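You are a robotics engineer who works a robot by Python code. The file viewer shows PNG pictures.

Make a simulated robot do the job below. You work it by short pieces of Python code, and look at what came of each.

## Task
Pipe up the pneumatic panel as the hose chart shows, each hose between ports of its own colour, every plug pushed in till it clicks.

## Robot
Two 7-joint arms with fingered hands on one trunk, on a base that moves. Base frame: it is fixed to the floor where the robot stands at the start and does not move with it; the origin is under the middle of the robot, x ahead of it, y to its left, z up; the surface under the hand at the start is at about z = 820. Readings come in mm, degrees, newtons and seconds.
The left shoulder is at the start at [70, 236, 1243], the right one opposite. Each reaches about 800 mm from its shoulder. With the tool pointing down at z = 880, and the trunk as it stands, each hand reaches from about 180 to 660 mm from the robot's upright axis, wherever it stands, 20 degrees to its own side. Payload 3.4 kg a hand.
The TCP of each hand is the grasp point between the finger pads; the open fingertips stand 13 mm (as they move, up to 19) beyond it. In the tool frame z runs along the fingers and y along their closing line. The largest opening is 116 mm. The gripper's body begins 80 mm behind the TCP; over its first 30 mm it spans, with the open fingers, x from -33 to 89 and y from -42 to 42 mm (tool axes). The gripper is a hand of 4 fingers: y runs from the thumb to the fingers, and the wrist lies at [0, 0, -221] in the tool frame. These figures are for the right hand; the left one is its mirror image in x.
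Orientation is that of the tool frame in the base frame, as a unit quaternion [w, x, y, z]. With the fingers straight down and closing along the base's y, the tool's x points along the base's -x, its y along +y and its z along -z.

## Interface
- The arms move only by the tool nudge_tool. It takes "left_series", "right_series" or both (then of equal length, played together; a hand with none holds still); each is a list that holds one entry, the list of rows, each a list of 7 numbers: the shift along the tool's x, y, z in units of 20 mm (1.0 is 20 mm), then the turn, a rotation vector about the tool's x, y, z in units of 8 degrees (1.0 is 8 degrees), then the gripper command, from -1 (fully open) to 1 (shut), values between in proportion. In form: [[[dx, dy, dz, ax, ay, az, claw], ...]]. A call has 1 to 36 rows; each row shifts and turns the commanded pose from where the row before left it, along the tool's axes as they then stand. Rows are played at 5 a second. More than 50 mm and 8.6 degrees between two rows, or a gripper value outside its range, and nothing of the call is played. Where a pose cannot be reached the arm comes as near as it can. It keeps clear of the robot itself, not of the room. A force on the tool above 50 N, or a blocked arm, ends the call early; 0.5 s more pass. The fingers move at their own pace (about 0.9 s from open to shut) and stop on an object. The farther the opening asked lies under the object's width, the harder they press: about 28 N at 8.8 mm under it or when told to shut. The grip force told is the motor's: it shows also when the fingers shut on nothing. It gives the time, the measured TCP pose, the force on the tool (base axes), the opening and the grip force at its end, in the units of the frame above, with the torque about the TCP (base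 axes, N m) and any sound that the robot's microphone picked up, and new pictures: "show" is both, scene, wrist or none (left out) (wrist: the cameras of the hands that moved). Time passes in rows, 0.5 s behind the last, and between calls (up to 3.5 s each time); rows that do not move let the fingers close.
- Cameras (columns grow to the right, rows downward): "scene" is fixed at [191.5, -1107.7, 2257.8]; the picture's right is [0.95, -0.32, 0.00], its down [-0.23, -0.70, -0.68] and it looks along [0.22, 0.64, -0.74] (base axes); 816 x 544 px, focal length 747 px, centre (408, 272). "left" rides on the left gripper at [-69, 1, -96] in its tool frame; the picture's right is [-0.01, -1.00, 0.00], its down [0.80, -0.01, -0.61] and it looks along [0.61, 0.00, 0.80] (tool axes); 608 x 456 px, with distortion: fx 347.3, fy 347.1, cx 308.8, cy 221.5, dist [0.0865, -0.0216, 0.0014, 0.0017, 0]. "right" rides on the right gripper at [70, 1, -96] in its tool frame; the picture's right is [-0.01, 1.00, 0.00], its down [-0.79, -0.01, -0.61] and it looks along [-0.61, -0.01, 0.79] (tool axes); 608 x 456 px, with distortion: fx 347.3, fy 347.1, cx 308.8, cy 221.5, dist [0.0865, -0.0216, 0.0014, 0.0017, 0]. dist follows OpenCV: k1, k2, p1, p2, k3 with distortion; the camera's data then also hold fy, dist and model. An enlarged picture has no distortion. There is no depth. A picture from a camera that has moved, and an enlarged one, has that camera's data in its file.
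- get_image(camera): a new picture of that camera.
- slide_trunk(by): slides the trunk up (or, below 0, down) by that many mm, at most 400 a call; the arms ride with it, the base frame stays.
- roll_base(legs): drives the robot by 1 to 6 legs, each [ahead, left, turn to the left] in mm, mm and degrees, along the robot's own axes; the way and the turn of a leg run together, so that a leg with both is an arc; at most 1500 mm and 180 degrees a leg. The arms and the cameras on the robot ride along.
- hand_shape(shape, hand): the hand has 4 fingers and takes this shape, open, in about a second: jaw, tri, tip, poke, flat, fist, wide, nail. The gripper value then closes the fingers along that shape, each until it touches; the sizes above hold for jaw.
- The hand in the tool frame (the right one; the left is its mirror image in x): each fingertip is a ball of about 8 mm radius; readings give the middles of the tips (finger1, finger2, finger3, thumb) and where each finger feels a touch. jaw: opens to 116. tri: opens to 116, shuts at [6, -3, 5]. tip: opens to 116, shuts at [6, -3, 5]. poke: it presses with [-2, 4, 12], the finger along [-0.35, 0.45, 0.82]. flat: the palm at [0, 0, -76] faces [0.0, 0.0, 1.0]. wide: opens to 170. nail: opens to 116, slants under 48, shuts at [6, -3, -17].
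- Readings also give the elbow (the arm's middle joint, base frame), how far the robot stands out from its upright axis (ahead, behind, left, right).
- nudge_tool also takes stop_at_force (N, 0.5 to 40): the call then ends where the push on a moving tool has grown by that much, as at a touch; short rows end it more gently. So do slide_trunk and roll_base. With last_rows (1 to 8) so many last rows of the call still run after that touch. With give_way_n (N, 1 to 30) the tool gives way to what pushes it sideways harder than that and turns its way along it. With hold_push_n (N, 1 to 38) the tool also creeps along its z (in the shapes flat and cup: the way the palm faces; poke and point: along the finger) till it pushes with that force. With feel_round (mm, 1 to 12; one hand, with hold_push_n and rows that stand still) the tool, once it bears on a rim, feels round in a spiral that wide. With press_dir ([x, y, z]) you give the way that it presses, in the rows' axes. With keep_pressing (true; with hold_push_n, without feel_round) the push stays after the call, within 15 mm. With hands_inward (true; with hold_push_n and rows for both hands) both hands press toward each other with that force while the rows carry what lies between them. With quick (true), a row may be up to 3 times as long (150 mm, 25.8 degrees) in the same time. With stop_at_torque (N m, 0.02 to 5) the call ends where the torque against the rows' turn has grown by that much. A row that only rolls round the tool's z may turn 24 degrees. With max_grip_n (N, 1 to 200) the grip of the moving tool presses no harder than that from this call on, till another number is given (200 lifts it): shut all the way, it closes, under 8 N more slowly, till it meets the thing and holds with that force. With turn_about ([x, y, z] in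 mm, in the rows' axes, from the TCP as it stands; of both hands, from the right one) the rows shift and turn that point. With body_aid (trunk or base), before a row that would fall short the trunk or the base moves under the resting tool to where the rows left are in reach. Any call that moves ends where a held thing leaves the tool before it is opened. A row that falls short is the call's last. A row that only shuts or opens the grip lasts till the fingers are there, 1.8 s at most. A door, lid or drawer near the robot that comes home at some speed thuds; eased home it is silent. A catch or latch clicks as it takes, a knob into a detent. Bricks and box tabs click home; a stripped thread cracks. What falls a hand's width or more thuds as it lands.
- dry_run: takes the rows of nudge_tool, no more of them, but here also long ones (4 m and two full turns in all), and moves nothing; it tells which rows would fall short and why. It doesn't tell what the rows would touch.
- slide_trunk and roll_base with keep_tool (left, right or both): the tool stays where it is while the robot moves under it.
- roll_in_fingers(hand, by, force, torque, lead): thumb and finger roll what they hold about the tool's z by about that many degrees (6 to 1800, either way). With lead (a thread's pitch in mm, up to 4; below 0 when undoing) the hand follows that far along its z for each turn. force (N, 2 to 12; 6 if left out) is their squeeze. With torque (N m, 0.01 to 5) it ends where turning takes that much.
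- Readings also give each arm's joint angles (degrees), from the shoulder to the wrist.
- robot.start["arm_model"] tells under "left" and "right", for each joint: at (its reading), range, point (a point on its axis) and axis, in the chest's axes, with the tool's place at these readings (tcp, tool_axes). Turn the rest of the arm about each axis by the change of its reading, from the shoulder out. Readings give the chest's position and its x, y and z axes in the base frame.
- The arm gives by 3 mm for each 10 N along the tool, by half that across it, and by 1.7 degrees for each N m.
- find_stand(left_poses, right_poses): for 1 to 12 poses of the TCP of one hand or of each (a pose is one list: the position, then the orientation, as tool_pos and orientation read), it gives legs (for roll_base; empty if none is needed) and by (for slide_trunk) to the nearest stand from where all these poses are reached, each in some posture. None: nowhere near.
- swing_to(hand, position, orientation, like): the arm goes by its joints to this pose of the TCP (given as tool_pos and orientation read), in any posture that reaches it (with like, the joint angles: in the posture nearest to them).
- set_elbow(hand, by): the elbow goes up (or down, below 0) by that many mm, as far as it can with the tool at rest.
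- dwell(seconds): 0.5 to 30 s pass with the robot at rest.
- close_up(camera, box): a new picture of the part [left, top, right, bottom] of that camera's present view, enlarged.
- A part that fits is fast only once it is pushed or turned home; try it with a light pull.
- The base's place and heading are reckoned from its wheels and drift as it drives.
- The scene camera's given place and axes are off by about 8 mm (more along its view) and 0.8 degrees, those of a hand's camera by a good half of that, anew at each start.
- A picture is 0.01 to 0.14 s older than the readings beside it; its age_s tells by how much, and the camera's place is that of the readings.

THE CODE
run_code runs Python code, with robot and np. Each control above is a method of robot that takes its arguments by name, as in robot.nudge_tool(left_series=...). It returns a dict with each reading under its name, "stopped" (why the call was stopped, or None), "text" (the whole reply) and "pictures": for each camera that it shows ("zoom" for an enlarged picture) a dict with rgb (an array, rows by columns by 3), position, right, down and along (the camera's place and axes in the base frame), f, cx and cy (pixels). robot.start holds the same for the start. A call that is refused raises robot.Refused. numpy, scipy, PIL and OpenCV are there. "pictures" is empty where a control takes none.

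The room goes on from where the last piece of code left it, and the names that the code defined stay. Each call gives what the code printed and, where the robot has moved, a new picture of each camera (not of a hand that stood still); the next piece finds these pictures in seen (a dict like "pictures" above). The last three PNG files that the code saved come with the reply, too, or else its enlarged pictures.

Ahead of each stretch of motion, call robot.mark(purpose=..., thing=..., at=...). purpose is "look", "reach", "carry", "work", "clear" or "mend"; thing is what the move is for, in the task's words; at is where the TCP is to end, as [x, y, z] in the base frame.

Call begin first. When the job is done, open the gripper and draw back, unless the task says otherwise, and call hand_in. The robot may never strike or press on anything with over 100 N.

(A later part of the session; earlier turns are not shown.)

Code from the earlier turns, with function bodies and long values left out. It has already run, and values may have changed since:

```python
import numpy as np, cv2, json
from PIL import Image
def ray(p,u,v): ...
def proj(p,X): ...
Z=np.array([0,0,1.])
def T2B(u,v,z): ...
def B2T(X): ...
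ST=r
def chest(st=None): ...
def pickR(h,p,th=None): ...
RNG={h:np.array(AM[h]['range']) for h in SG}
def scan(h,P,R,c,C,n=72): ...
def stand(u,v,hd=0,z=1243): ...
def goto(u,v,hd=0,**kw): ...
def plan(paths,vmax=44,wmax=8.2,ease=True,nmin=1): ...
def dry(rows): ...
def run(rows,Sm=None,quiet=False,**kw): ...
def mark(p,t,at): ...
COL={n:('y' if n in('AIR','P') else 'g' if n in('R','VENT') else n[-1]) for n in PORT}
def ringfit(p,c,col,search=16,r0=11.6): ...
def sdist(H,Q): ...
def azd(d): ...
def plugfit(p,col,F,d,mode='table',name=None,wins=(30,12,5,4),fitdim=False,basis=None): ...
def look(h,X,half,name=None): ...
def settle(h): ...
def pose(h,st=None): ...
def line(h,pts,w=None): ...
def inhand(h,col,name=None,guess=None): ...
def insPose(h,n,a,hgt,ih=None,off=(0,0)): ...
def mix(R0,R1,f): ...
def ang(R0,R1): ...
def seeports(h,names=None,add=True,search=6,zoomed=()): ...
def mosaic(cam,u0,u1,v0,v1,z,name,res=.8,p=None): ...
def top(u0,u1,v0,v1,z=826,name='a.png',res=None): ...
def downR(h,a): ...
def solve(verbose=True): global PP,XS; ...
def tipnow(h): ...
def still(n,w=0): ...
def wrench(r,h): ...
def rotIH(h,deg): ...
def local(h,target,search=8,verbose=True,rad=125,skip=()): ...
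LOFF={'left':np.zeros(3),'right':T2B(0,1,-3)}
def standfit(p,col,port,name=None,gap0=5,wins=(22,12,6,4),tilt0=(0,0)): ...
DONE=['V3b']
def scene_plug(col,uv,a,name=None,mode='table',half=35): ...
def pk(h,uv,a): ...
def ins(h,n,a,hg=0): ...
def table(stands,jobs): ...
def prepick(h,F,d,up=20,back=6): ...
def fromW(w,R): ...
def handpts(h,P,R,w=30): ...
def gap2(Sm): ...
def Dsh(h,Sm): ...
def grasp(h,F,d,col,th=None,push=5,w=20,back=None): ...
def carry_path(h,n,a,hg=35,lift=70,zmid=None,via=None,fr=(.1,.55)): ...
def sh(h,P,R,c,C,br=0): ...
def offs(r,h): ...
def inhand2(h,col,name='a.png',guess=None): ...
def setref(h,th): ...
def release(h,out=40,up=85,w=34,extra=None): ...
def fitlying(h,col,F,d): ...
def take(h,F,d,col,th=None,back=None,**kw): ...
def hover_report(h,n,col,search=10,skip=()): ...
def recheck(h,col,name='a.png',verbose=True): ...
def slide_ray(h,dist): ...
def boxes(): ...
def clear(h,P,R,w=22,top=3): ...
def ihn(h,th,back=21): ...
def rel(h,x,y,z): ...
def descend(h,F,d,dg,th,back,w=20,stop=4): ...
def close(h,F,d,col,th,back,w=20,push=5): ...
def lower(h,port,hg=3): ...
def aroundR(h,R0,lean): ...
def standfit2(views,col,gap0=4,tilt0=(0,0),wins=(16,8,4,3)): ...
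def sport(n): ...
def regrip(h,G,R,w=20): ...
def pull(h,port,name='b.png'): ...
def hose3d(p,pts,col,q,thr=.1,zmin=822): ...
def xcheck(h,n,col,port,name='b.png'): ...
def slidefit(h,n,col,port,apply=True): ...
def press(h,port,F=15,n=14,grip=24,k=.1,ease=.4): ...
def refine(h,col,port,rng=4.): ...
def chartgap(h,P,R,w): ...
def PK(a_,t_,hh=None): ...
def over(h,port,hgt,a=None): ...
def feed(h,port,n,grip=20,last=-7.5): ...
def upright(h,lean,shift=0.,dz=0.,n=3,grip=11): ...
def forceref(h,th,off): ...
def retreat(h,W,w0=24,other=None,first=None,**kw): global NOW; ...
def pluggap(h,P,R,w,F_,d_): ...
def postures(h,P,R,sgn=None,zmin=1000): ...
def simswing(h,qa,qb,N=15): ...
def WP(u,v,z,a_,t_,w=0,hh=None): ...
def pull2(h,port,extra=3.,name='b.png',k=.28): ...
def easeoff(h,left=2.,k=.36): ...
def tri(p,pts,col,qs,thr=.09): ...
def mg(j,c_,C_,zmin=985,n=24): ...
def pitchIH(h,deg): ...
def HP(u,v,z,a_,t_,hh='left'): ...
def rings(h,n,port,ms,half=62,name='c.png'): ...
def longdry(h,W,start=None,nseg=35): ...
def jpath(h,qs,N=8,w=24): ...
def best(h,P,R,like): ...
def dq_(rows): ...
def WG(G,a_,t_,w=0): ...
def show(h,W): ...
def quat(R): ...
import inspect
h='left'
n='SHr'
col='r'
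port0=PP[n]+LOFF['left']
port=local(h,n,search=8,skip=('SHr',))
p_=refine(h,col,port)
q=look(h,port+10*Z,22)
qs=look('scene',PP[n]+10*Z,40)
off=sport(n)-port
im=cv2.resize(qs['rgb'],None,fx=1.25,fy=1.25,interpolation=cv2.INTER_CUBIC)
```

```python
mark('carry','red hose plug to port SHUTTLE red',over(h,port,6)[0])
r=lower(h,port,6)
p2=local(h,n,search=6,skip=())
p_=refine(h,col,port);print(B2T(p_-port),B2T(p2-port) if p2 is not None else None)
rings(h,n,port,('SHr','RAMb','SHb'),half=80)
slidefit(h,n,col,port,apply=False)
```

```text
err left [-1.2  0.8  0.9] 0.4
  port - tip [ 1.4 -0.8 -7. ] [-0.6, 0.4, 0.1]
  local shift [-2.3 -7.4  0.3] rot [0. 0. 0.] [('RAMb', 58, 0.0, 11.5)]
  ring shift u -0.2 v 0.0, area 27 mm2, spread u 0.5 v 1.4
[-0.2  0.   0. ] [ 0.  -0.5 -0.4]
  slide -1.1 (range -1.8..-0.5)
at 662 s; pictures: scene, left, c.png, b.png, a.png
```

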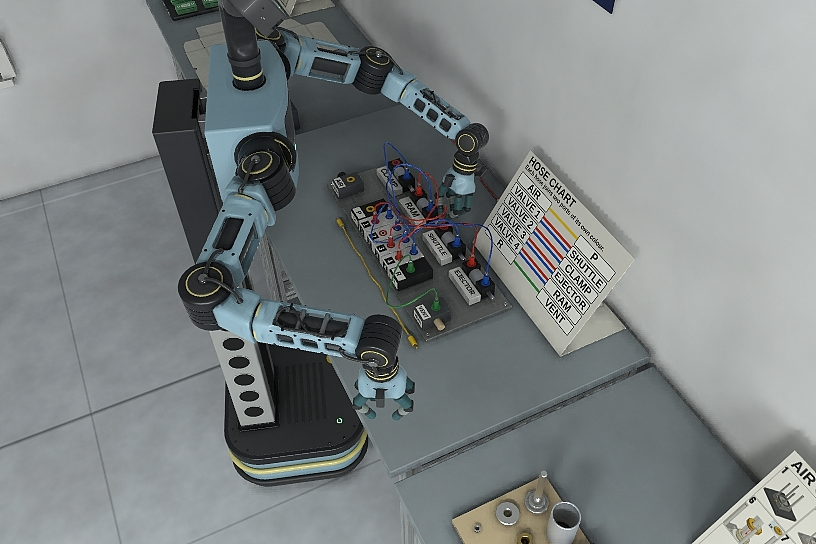

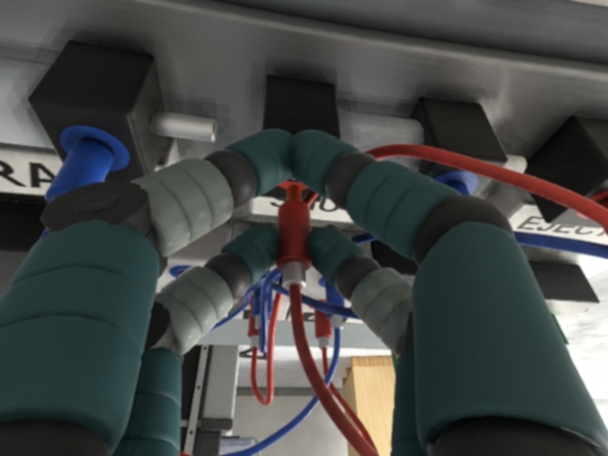

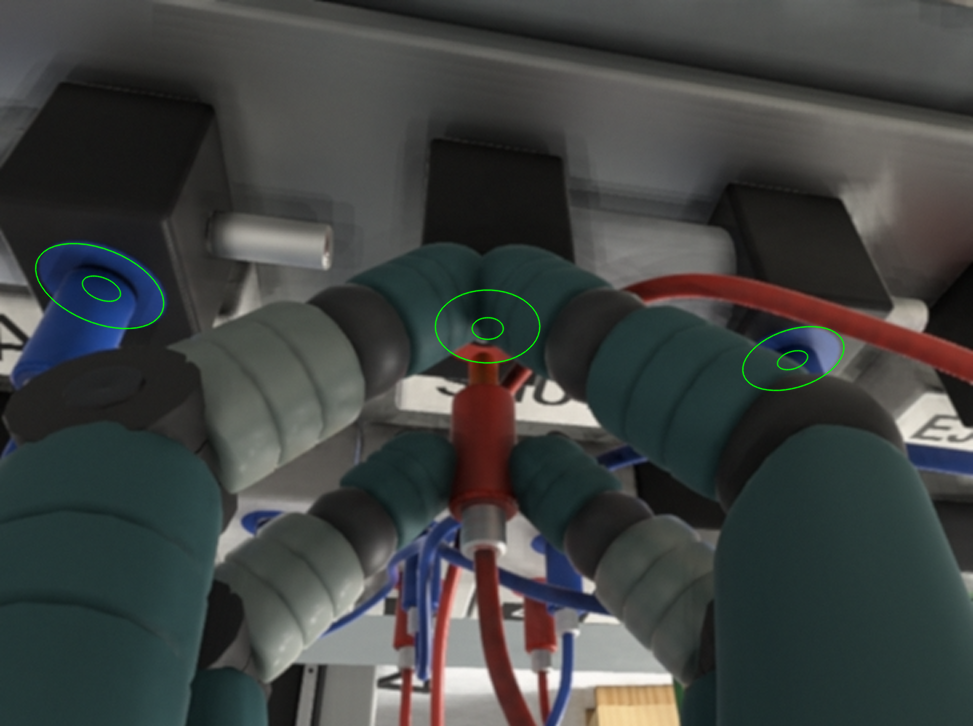

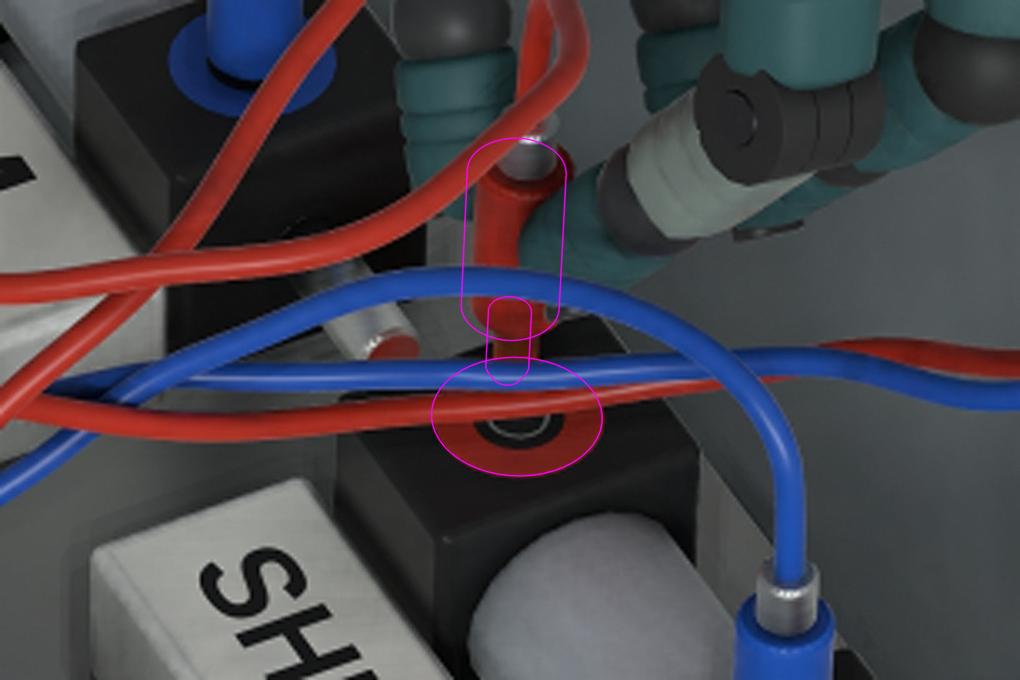

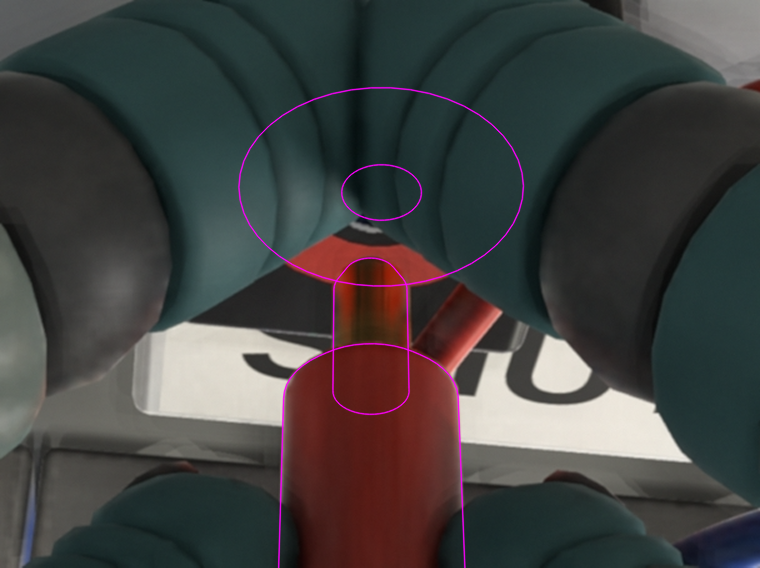

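```python
slide_ray(h,-1.1);port=port+0.5*(p2-port)*[1,1,0]
r,e=feed(h,port,n,grip=20,last=-7.5)
look('scene',PP[n]+10*Z,26,'b.png');
```

```text
t 663.6 stopped: None
  left T [771.7 122.8 894.4] F [0.8, 1.4, 3.4] M [0.03, 0.08, 0.03] w 2.5 g 19.8 q [67.8, 11.4, -94.4, 51.3, 94.8, -74.5, 154.7]
  * left_touch : [None, [18.8, 7.0, 4.7], [19.4, -6.4, 4.7], None]
  * left joints allow a turn about the tool's z of : [320.0, -20.0]
  touch offset -0.1 -> axis offset -0.3 (toward camera +), z 4.7, sep 11.0
  tip - port [ 0.1  1.9 -4.4]
at 664 s; pictures: scene, left, a.png, b.png
```

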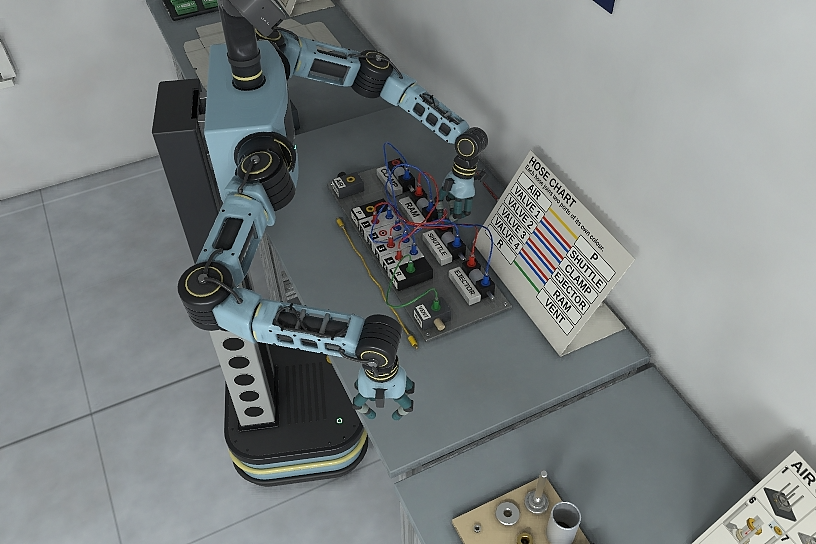

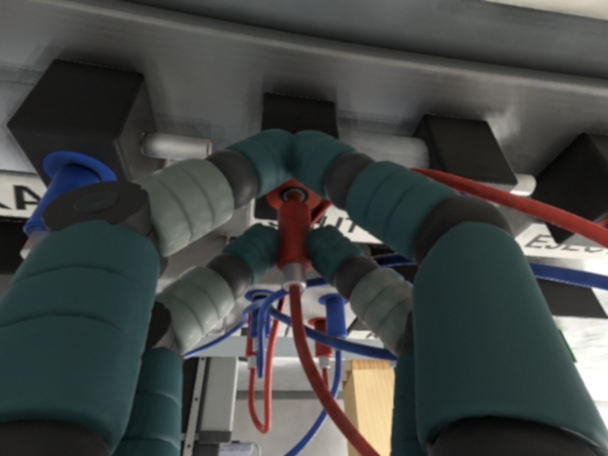

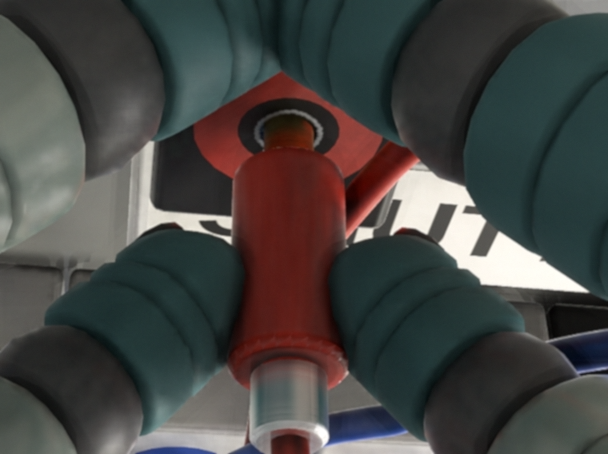

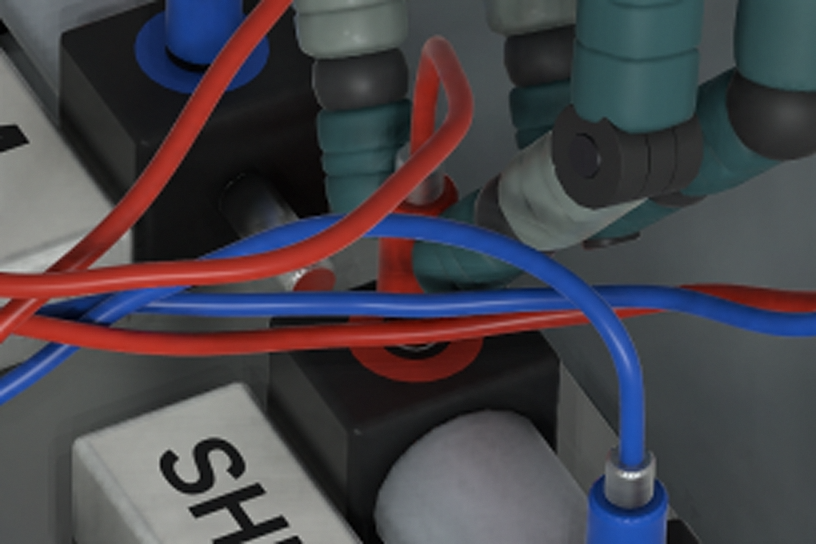

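```python
r=press(h,port,F=20,grip=29,k=0,n=12);print(r.get('heard'))
look('scene',PP[n]+10*Z,26,'b.png');
```

```text
t 666.1 stopped: None
  left T [771.4 123.6 886.5] F [-0.5, 2.1, 20.0] M [-0.1, 0.31, -0.04] w 3.1 g 28.0 q [66.6, 9.6, -94.0, 47.4, 94.8, -74.2, 152.4]
  * left_mean force : [0.04, 0.85, 13.6]
  * left_touch : [None, [18.7, 6.6, 5.1], [19.5, -6.3, 4.2], None]
  * right_mean force : [0.08, 0.06, -0.05]
  * left joints allow a turn about the tool's z of : [320.0, -20.0]
  * heard : snap
  touch offset -0.1 -> axis offset -0.3 (toward camera +), z 4.7, sep 10.6
  tip - port [  0.5   1.8 -14. ]
snap
at 666 s; pictures: scene, left, a.png, b.png
```

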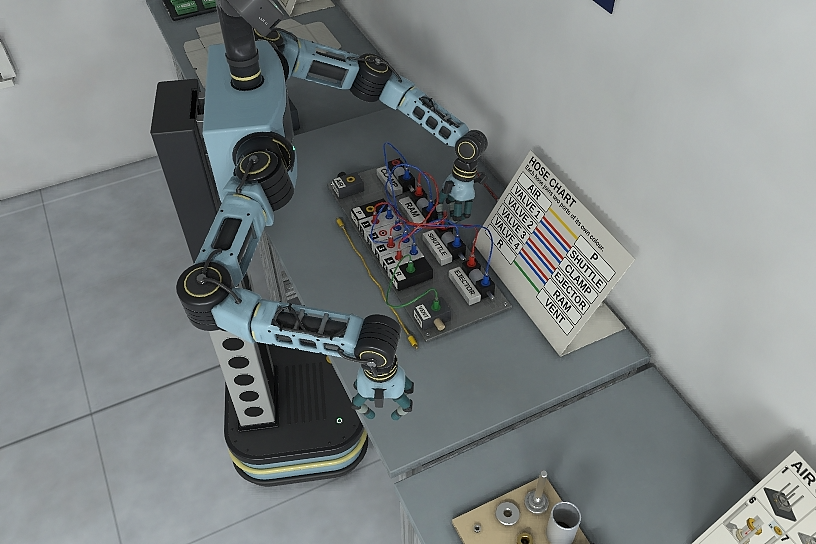

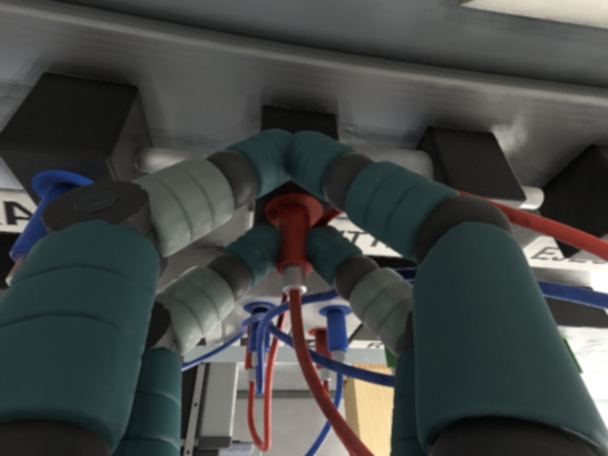

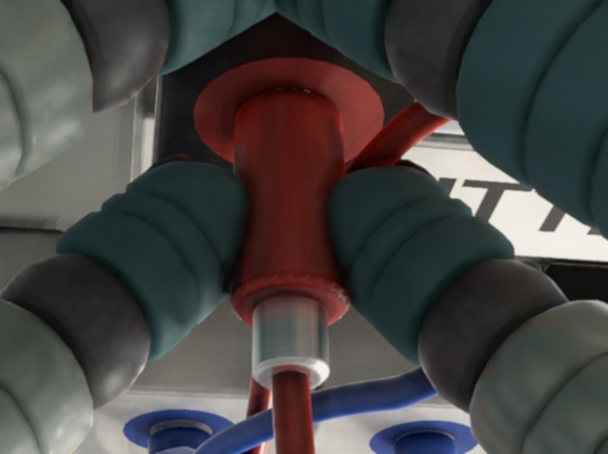

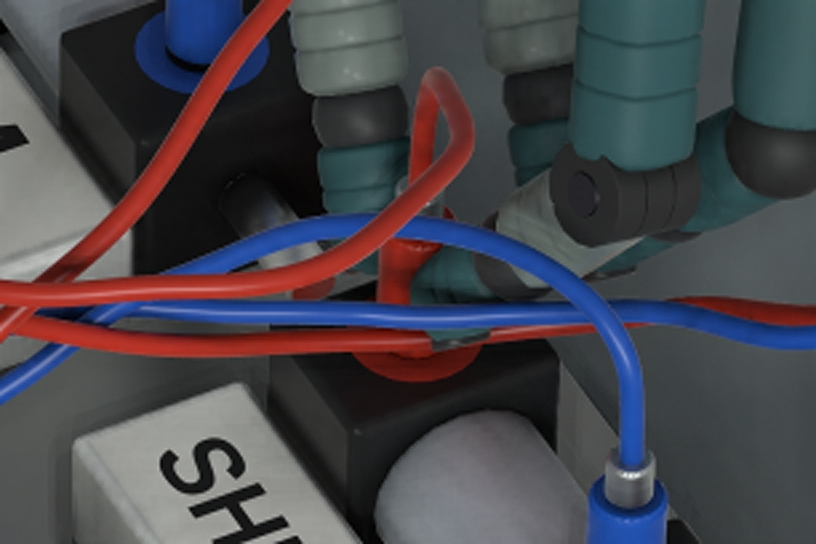

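```python
easeoff(h,left=1);r=pull(h,port,'a.png')
look('scene',PP[n]+10*Z,26,'b.png');
```

```text
eased [-0.1, -1.9, 5.4]
  pull: [-0.93, -1.49, -2.72] [-0.4, -0.5, -3.7] None tip - port [  0.7   2.  -11.9]
at 669 s; pictures: scene, a.png, b.png
```

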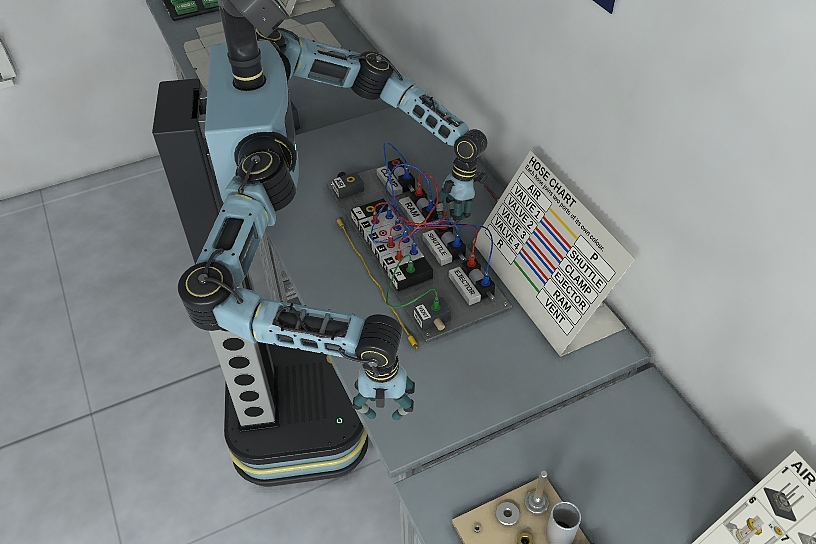

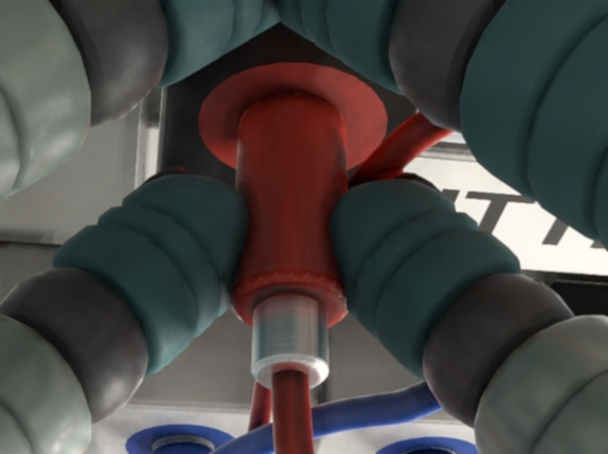

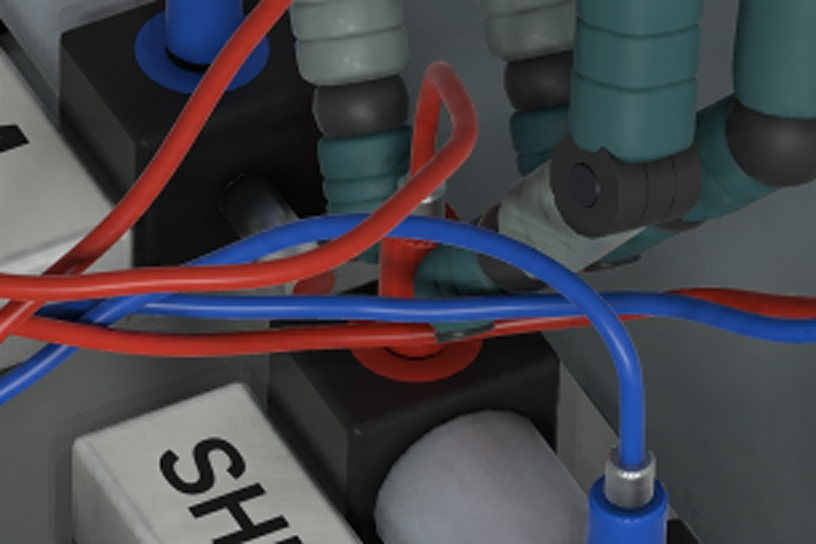

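```python
DONE.append('SHr')
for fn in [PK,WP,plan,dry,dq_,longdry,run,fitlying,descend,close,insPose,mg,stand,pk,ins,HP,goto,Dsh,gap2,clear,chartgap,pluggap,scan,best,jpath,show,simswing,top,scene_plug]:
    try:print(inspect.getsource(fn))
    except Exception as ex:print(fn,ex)
```

```text
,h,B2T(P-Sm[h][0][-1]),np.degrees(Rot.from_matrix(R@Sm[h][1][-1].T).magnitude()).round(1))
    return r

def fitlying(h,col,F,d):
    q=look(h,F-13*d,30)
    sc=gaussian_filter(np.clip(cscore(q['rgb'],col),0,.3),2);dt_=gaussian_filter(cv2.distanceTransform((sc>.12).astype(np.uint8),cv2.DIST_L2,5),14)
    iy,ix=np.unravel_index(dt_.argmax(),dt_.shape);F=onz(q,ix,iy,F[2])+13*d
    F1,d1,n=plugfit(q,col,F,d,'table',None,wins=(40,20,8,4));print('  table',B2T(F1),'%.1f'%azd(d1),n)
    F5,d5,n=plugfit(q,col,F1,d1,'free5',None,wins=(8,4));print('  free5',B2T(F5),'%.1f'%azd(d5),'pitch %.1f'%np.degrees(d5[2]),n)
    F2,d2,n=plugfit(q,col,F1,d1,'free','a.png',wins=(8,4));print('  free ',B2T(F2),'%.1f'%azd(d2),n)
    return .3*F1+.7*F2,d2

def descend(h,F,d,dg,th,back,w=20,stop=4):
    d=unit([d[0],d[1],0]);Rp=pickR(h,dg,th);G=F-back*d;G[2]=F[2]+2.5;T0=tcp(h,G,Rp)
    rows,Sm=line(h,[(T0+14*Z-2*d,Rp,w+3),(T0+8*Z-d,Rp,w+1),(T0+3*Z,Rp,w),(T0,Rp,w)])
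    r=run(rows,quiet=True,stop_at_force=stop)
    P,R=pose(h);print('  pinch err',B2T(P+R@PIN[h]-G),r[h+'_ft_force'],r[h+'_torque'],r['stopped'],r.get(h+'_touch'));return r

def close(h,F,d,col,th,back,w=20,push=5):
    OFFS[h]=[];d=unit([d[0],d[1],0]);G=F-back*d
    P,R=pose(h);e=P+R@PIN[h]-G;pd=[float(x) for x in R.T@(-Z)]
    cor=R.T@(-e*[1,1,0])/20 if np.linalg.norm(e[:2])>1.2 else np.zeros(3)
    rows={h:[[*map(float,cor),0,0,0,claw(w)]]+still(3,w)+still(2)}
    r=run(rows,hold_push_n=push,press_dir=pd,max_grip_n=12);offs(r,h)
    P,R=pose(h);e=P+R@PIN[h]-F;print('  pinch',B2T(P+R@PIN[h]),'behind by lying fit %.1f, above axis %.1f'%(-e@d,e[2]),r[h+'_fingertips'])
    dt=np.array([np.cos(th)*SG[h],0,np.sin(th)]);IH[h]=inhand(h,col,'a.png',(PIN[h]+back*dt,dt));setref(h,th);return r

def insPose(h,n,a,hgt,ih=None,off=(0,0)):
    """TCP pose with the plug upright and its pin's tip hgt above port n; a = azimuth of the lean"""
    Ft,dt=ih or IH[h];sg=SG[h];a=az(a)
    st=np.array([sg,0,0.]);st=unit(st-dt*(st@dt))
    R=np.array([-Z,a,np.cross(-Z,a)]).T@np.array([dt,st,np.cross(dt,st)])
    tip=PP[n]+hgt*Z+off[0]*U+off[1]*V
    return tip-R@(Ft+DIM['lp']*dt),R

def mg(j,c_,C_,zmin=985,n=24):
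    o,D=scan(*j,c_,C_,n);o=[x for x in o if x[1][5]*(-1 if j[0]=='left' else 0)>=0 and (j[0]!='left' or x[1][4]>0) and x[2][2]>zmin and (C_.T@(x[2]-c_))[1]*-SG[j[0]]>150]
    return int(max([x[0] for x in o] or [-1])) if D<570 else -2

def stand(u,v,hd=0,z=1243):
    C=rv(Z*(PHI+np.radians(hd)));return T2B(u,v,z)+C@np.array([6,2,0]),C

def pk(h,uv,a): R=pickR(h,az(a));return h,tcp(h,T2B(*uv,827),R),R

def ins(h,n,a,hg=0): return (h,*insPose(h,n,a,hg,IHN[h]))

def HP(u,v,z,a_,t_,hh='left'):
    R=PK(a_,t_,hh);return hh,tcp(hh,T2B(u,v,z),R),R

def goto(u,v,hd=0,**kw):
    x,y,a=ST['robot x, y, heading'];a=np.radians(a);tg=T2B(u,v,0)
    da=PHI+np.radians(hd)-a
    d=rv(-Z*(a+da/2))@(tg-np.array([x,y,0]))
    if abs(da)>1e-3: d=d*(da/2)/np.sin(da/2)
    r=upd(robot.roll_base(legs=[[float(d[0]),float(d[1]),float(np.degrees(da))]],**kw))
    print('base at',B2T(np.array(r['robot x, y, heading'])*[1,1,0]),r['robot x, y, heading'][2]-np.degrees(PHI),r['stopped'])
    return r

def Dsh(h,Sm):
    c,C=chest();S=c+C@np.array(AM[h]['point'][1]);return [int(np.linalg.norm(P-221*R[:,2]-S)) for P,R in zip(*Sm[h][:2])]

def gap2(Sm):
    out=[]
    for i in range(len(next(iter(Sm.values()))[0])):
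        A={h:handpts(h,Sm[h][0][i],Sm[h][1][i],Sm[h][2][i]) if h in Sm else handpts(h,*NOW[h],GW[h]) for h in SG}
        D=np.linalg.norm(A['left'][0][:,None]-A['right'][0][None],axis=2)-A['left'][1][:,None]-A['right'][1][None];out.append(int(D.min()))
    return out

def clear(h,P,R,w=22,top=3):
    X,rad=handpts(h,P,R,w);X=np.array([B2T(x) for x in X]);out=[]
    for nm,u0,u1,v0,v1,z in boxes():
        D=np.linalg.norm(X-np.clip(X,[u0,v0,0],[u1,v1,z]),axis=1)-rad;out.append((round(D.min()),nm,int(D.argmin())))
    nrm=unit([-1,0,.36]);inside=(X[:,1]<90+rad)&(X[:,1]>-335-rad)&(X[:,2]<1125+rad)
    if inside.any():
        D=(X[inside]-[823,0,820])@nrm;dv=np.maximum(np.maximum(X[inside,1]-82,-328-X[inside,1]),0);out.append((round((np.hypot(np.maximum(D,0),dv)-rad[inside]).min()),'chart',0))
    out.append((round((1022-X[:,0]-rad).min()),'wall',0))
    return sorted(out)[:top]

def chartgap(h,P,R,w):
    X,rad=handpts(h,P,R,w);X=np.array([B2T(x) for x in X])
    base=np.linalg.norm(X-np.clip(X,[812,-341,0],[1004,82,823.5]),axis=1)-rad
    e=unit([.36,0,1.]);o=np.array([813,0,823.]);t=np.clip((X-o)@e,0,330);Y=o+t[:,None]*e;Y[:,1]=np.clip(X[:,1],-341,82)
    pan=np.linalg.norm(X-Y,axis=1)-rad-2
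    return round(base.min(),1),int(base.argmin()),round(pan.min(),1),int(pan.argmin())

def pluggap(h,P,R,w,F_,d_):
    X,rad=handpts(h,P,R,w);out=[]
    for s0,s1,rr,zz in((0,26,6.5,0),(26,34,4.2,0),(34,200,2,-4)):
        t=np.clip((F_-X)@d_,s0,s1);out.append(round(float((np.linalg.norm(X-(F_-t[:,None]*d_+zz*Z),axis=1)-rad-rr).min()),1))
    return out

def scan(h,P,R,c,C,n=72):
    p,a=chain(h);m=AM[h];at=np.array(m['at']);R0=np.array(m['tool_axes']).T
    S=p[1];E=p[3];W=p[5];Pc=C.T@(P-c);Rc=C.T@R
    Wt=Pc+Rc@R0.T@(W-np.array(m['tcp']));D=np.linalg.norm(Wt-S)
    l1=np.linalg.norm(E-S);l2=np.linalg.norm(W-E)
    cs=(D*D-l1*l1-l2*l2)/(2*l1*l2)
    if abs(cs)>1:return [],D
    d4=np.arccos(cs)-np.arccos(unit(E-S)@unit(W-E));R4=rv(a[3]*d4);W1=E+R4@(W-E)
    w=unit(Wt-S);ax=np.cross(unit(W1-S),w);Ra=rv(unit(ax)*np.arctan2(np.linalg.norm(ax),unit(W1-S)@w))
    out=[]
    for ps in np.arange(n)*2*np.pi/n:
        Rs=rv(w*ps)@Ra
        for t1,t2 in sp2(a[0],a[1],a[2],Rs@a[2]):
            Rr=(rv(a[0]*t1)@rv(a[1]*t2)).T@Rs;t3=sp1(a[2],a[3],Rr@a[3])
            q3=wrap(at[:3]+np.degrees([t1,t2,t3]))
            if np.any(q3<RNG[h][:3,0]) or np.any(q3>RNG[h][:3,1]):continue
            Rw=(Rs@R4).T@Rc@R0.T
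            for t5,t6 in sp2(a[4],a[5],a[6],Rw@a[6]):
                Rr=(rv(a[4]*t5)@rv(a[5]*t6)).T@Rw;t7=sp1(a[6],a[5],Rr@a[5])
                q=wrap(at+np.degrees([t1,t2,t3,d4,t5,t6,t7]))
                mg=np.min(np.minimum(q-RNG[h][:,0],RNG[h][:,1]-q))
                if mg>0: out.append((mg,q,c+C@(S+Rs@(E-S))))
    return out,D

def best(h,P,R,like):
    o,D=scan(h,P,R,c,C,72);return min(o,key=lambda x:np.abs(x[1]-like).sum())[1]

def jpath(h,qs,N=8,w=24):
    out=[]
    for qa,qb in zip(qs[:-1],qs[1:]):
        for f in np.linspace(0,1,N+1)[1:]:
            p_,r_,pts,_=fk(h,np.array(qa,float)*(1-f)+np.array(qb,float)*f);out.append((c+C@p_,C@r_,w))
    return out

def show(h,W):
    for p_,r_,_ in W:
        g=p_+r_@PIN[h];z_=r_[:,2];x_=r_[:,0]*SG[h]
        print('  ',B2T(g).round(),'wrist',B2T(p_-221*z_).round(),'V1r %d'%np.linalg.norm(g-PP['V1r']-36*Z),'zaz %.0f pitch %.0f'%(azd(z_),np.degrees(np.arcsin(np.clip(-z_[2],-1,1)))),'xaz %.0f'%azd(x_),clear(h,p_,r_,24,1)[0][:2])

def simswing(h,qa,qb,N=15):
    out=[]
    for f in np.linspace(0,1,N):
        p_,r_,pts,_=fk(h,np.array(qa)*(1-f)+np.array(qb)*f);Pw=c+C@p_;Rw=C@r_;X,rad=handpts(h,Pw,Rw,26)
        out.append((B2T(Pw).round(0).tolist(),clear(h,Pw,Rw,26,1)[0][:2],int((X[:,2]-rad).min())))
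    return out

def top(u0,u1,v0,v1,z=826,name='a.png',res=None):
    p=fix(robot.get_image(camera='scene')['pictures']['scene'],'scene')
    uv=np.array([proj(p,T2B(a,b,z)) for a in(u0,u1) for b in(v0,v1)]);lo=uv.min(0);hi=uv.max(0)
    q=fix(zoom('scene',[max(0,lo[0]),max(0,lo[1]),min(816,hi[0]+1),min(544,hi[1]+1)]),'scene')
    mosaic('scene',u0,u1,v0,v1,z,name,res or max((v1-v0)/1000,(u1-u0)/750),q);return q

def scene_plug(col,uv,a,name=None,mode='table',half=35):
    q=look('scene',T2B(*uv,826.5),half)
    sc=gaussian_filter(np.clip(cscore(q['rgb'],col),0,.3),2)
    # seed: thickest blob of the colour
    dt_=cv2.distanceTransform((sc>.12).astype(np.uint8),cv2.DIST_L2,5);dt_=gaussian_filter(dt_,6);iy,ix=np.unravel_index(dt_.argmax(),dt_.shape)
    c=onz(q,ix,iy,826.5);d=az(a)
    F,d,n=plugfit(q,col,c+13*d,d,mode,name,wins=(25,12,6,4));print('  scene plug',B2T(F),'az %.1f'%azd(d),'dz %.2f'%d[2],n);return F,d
at 669 s; pictures: none, as the robot has not moved
```

```python
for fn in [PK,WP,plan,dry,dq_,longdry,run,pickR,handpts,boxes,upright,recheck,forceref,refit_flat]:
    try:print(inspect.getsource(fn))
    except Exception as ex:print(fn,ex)
top(780,1030,80,760,name='a.png');top(400,830,-240,560,z=880,name='b.png');
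```

```text
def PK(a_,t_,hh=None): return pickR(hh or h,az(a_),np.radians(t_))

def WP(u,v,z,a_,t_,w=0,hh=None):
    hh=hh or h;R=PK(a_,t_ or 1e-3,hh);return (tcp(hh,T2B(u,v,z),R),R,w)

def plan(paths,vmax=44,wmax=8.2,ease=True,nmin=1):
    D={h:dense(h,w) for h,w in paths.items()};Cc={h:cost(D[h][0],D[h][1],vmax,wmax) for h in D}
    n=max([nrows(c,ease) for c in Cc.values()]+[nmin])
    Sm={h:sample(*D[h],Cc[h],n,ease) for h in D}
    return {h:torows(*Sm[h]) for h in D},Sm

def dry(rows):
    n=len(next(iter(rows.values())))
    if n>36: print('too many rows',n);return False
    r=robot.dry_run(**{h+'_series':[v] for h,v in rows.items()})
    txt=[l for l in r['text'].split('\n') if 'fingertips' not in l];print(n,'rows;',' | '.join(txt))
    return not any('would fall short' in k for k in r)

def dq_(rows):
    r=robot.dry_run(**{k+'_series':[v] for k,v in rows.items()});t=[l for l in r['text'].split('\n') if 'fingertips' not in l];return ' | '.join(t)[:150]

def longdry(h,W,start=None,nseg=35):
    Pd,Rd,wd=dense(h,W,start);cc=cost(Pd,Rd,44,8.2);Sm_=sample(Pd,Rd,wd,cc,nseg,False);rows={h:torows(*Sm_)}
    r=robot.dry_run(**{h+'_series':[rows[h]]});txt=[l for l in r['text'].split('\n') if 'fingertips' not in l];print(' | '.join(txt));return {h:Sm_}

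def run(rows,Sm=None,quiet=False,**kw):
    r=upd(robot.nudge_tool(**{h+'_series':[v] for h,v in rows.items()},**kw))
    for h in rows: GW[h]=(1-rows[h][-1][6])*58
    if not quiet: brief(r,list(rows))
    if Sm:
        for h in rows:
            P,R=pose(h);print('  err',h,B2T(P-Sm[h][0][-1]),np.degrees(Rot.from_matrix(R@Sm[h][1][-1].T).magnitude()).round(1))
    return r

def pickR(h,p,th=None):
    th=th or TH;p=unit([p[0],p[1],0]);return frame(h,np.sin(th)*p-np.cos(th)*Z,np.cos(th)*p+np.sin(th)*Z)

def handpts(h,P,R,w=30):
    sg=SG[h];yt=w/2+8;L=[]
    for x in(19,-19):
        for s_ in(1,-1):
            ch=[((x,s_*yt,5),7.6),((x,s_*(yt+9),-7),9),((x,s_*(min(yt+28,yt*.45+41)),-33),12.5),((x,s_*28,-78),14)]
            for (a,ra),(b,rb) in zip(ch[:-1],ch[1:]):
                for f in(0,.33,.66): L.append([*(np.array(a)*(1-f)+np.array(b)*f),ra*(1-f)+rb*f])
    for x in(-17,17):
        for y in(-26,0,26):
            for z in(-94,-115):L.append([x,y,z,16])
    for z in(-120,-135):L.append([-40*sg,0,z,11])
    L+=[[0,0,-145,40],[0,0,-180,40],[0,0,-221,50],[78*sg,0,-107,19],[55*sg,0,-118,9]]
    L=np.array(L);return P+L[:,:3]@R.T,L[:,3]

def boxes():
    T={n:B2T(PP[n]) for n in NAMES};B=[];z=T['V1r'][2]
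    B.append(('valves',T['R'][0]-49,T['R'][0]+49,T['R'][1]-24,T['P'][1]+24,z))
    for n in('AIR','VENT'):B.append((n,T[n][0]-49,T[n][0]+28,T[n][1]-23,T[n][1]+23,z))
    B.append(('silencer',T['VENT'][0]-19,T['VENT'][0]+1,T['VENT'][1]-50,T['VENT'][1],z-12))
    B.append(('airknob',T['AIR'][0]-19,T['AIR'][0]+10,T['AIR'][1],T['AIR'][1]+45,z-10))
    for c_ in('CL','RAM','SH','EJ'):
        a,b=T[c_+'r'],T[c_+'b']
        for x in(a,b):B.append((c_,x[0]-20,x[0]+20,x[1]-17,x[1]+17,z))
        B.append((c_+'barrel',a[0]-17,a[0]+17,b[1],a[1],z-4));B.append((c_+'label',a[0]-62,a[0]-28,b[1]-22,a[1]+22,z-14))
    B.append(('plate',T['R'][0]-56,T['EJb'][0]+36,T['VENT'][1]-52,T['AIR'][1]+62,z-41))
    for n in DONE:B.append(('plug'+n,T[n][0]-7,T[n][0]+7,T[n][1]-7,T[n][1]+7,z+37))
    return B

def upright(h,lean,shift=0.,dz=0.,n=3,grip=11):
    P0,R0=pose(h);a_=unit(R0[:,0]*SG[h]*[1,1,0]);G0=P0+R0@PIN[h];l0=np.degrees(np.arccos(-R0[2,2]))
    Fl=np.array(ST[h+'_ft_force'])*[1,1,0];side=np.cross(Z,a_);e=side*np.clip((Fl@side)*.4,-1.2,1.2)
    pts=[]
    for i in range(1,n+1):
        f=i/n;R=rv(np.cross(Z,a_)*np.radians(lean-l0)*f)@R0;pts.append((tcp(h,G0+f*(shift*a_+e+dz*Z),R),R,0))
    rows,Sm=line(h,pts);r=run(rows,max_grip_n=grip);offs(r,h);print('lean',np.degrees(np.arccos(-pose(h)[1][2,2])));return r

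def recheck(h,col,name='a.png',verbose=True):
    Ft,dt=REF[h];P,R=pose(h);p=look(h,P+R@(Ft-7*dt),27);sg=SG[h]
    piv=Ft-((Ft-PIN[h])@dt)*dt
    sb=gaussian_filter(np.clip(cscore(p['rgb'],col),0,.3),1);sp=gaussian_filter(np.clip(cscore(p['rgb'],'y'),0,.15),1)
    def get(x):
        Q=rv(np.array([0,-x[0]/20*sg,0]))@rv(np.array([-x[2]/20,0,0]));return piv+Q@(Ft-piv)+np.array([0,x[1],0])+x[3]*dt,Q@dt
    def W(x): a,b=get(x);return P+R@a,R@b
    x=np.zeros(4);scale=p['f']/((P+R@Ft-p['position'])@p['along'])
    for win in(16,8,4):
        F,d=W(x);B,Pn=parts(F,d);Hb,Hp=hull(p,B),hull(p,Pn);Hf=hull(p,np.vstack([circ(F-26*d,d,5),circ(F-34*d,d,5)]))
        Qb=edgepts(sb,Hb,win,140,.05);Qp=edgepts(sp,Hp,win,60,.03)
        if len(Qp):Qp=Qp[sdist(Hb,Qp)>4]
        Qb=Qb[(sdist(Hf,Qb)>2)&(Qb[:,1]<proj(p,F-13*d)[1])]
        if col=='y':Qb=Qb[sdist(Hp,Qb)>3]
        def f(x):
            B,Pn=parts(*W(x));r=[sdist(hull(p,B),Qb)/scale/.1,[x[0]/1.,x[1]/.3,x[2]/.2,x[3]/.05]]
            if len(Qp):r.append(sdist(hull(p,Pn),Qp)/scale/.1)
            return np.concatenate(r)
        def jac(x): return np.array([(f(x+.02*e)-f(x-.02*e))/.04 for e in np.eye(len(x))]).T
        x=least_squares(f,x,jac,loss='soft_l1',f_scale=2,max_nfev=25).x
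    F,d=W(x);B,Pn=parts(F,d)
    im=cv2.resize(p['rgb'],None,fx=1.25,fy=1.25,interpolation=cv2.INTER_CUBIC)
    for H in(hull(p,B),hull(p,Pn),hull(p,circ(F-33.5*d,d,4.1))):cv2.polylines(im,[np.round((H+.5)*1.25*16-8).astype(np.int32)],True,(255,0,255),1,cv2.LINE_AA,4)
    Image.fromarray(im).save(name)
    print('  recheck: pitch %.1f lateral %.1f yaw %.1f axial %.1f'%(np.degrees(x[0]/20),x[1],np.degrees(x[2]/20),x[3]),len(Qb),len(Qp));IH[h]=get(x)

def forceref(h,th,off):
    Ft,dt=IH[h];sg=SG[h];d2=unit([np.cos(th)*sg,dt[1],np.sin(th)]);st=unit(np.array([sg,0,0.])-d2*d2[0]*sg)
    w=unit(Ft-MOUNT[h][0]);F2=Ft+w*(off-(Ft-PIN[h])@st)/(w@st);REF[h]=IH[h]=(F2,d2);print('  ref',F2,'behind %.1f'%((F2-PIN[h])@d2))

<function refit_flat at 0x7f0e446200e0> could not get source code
at 669 s; pictures: a.png, b.png
```

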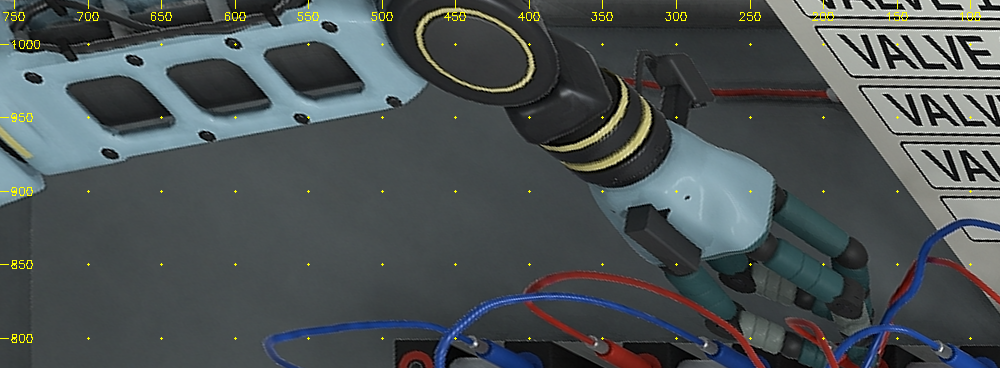

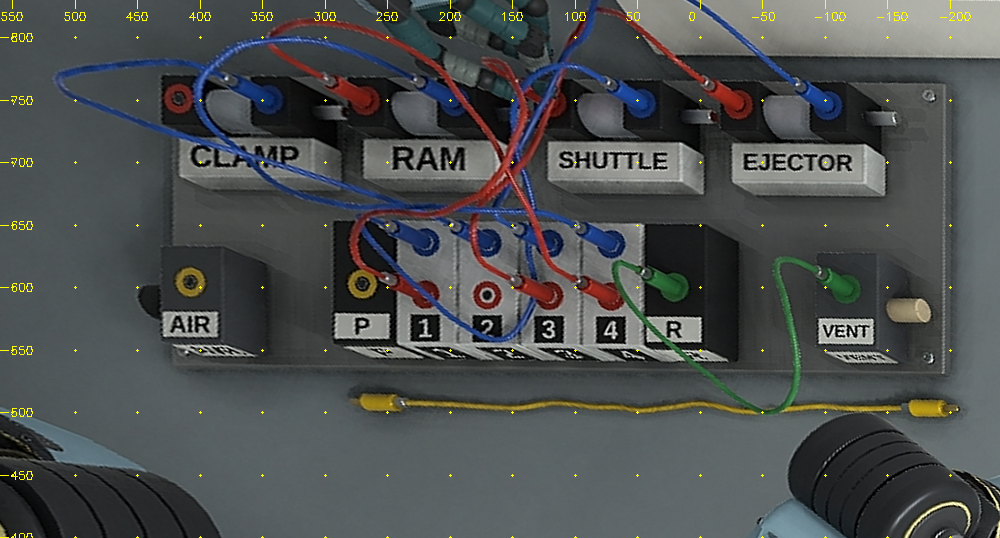

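```python
c,C=chest();print(B2T(c),ST['left_joint_angles'] if 'left_joint_angles' in ST else [k for k in ST])
print(RNG['left'])
hh='left'
for a_ in(-66,-70,-74,-78):
    j=HP(961,174,828.5,a_,75)
    print(a_,clear(hh,j[1],j[2],22,3))
    for st in[(279,229,-18,1325),(279,229,-18,1280),(279,229,-18,1245),(279,229,-18,1200),(279,229,-18,1160),(320,229,-18,1245),(320,180,-18,1245),(340,229,-18,1280),(340,229,-18,1245)]:
        c_,C_=stand(*st);o,D=scan(*j,c_,C_,36)
        o=[x for x in o if x[1][4]>0 and x[1][5]<0]
        if o:
            b=max(o,key=lambda x:x[0]);print('   ',st,'D %d'%D,'mg %d'%b[0],b[1].round(),'elbow',B2T(b[2]).round(),len(o))
        else:print('   ',st,'D %d'%D,None)
```

```text
[ 285.5  227.1 1322.7] ['stopped', 'text', 't', 'left_tool_pos', 'left_orientation', 'left_ft_force', 'left_mean force', 'left_torque', 'left_gripper_width', 'left_finger_force', 'left_shape', 'left_fingertips', 'left_touch', 'left_joint angles', 'left_elbow', 'right_tool_pos', 'right_orientation', 'right_ft_force', 'right_mean force', 'right_torque', 'right_gripper_width', 'right_finger_force', 'right_shape', 'right_fingertips', 'right_joint angles', 'right_elbow', "left joints allow a turn about the tool's z of", 'trunk travel left (down, up)', 'robot x, y, heading', 'stands out', 'chest position', 'chest axes', 'pictures']
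[[ -66.  170.]
 [ -23.  147.]
 [-147.  147.]
 [   2.  144.]
 [-164.  164.]
 [-115.  115.]
 [-172.  172.]]
-66 [(16, 'wall', 0), (54, 'CL', 52), (57, 'CLbarrel', 52)]
    (279, 229, -18, 1325) D 620 None
    (279, 229, -18, 1280) D 591 None
    (279, 229, -18, 1245) D 569 mg 31 [ 38.  19. -35.  33. 132. -44. -20.] elbow [ 618.  443. 1053.] 17
    (279, 229, -18, 1200) D 543 mg 46 [ 33.  24. -29.  52. 118. -40.  -3.] elbow [603. 474. 999.] 17
    (279, 229, -18, 1160) D 523 mg 50 [ 32.  29. -32.  63. 114. -37.   8.] elbow [604. 497. 965.] 15
    (320, 229, -18, 1245) D 537 mg 44 [ 24.  22. -27.  56. 119. -39. -10.] elbow [ 614.  479. 1021.] 17
    (320, 180, -18, 1245) D 534 mg 44 [ 19.  22. -13.  57. 109. -48.  -8.] elbow [ 597.  439. 1012.] 17
    (340, 229, -18, 1280) D 545 mg 41 [ 22.  19. -24.  51. 121. -40. -18.] elbow [ 622.  468. 1046.] 17
    (340, 229, -18, 1245) D 522 mg 45 [ 19.  24. -27.  63. 118. -36.  -7.] elbow [ 618.  494. 1014.] 13
-70 [(14, 'wall', 0), (67, 'CL', 52), (70, 'CLbarrel', 52)]
    (279, 229, -18, 1325) D 630 None
    (279, 229, -18, 1280) D 601 None
    (279, 229, -18, 1245) D 580 None
    (279, 229, -18, 1200) D 554 mg 43 [ 36.  22. -29.  45. 118. -47.  -7.] elbow [ 614.  463. 1007.] 17
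    (279, 229, -18, 1160) D 534 mg 48 [ 35.  27. -31.  57. 116. -44.   4.] elbow [613. 488. 971.] 17
    (320, 229, -18, 1245) D 547 mg 44 [ 27.  21. -26.  50. 119. -45. -12.] elbow [ 625.  470. 1027.] 17
    (320, 180, -18, 1245) D 544 mg 44 [ 24.  25. -22.  52. 119. -50. -12.] elbow [ 617.  445. 1027.] 17
    (340, 229, -18, 1280) D 555 mg 40 [ 25.  18. -23.  45. 120. -47. -19.] elbow [ 635.  459. 1053.] 17
    (340, 229, -18, 1245) D 532 mg 46 [ 22.  23. -26.  58. 118. -42.  -9.] elbow [ 628.  487. 1019.] 17
-74 [(11, 'wall', 0), (80, 'CL', 52), (84, 'CL', 52)]
    (279, 229, -18, 1325) D 640 None
    (279, 229, -18, 1280) D 611 None
    (279, 229, -18, 1245) D 591 None
    (279, 229, -18, 1200) D 566 mg 34 [ 43.  22. -38.  36. 129. -52. -13.] elbow [ 633.  456. 1026.] 17
    (279, 229, -18, 1160) D 546 mg 46 [ 39.  26. -31.  50. 117. -50.  -0.] elbow [623. 477. 979.] 17
    (320, 229, -18, 1245) D 558 mg 40 [ 31.  19. -25.  43. 118. -52. -15.] elbow [ 638.  459. 1036.] 16
    (320, 180, -18, 1245) D 555 mg 42 [ 27.  20. -12.  45. 108. -60. -13.] elbow [ 626.  423. 1029.] 16
    (340, 229, -18, 1280) D 565 mg 35 [ 31.  19. -32.  37. 129. -51. -24.] elbow [ 655.  455. 1068.] 16
    (340, 229, -18, 1245) D 542 mg 45 [ 25.  22. -26.  53. 117. -48. -11.] elbow [ 639.  478. 1024.] 17
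-78 [(8, 'wall', 0), (94, 'CL', 52), (97, 'CL', 52)]
    (279, 229, -18, 1325) D 651 None
    (279, 229, -18, 1280) D 623 None
    (279, 229, -18, 1245) D 602 None
    (279, 229, -18, 1200) D 578 mg 17 [ 50.  17. -36.  20. 127. -62. -19.] elbow [ 650.  424. 1048.] 17
    (279, 229, -18, 1160) D 559 mg 40 [ 41.  20. -21.  42. 107. -60.  -3.] elbow [630. 453. 982.] 17
    (320, 229, -18, 1245) D 569 mg 31 [ 38.  20. -34.  33. 127. -57. -20.] elbow [ 659.  450. 1054.] 17
    (320, 180, -18, 1245) D 567 mg 33 [ 35.  25. -31.  35. 127. -61. -20.] elbow [ 653.  427. 1053.] 17
    (340, 229, -18, 1280) D 575 mg 23 [ 37.  16. -30.  25. 126. -59. -28.] elbow [ 674.  433. 1083.] 17
    (340, 229, -18, 1245) D 553 mg 43 [ 29.  21. -25.  46. 117. -55. -14.] elbow [ 652.  466. 1032.] 17
at 669 s; pictures: none, as the robot has not moved
```

```python
qa=look('scene',T2B(690,240,960),150);Image.fromarray(qa['rgb']).resize((1224,816),Image.BICUBIC).save('a.png')
```

```text
at 669 s; pictures: a.png
```

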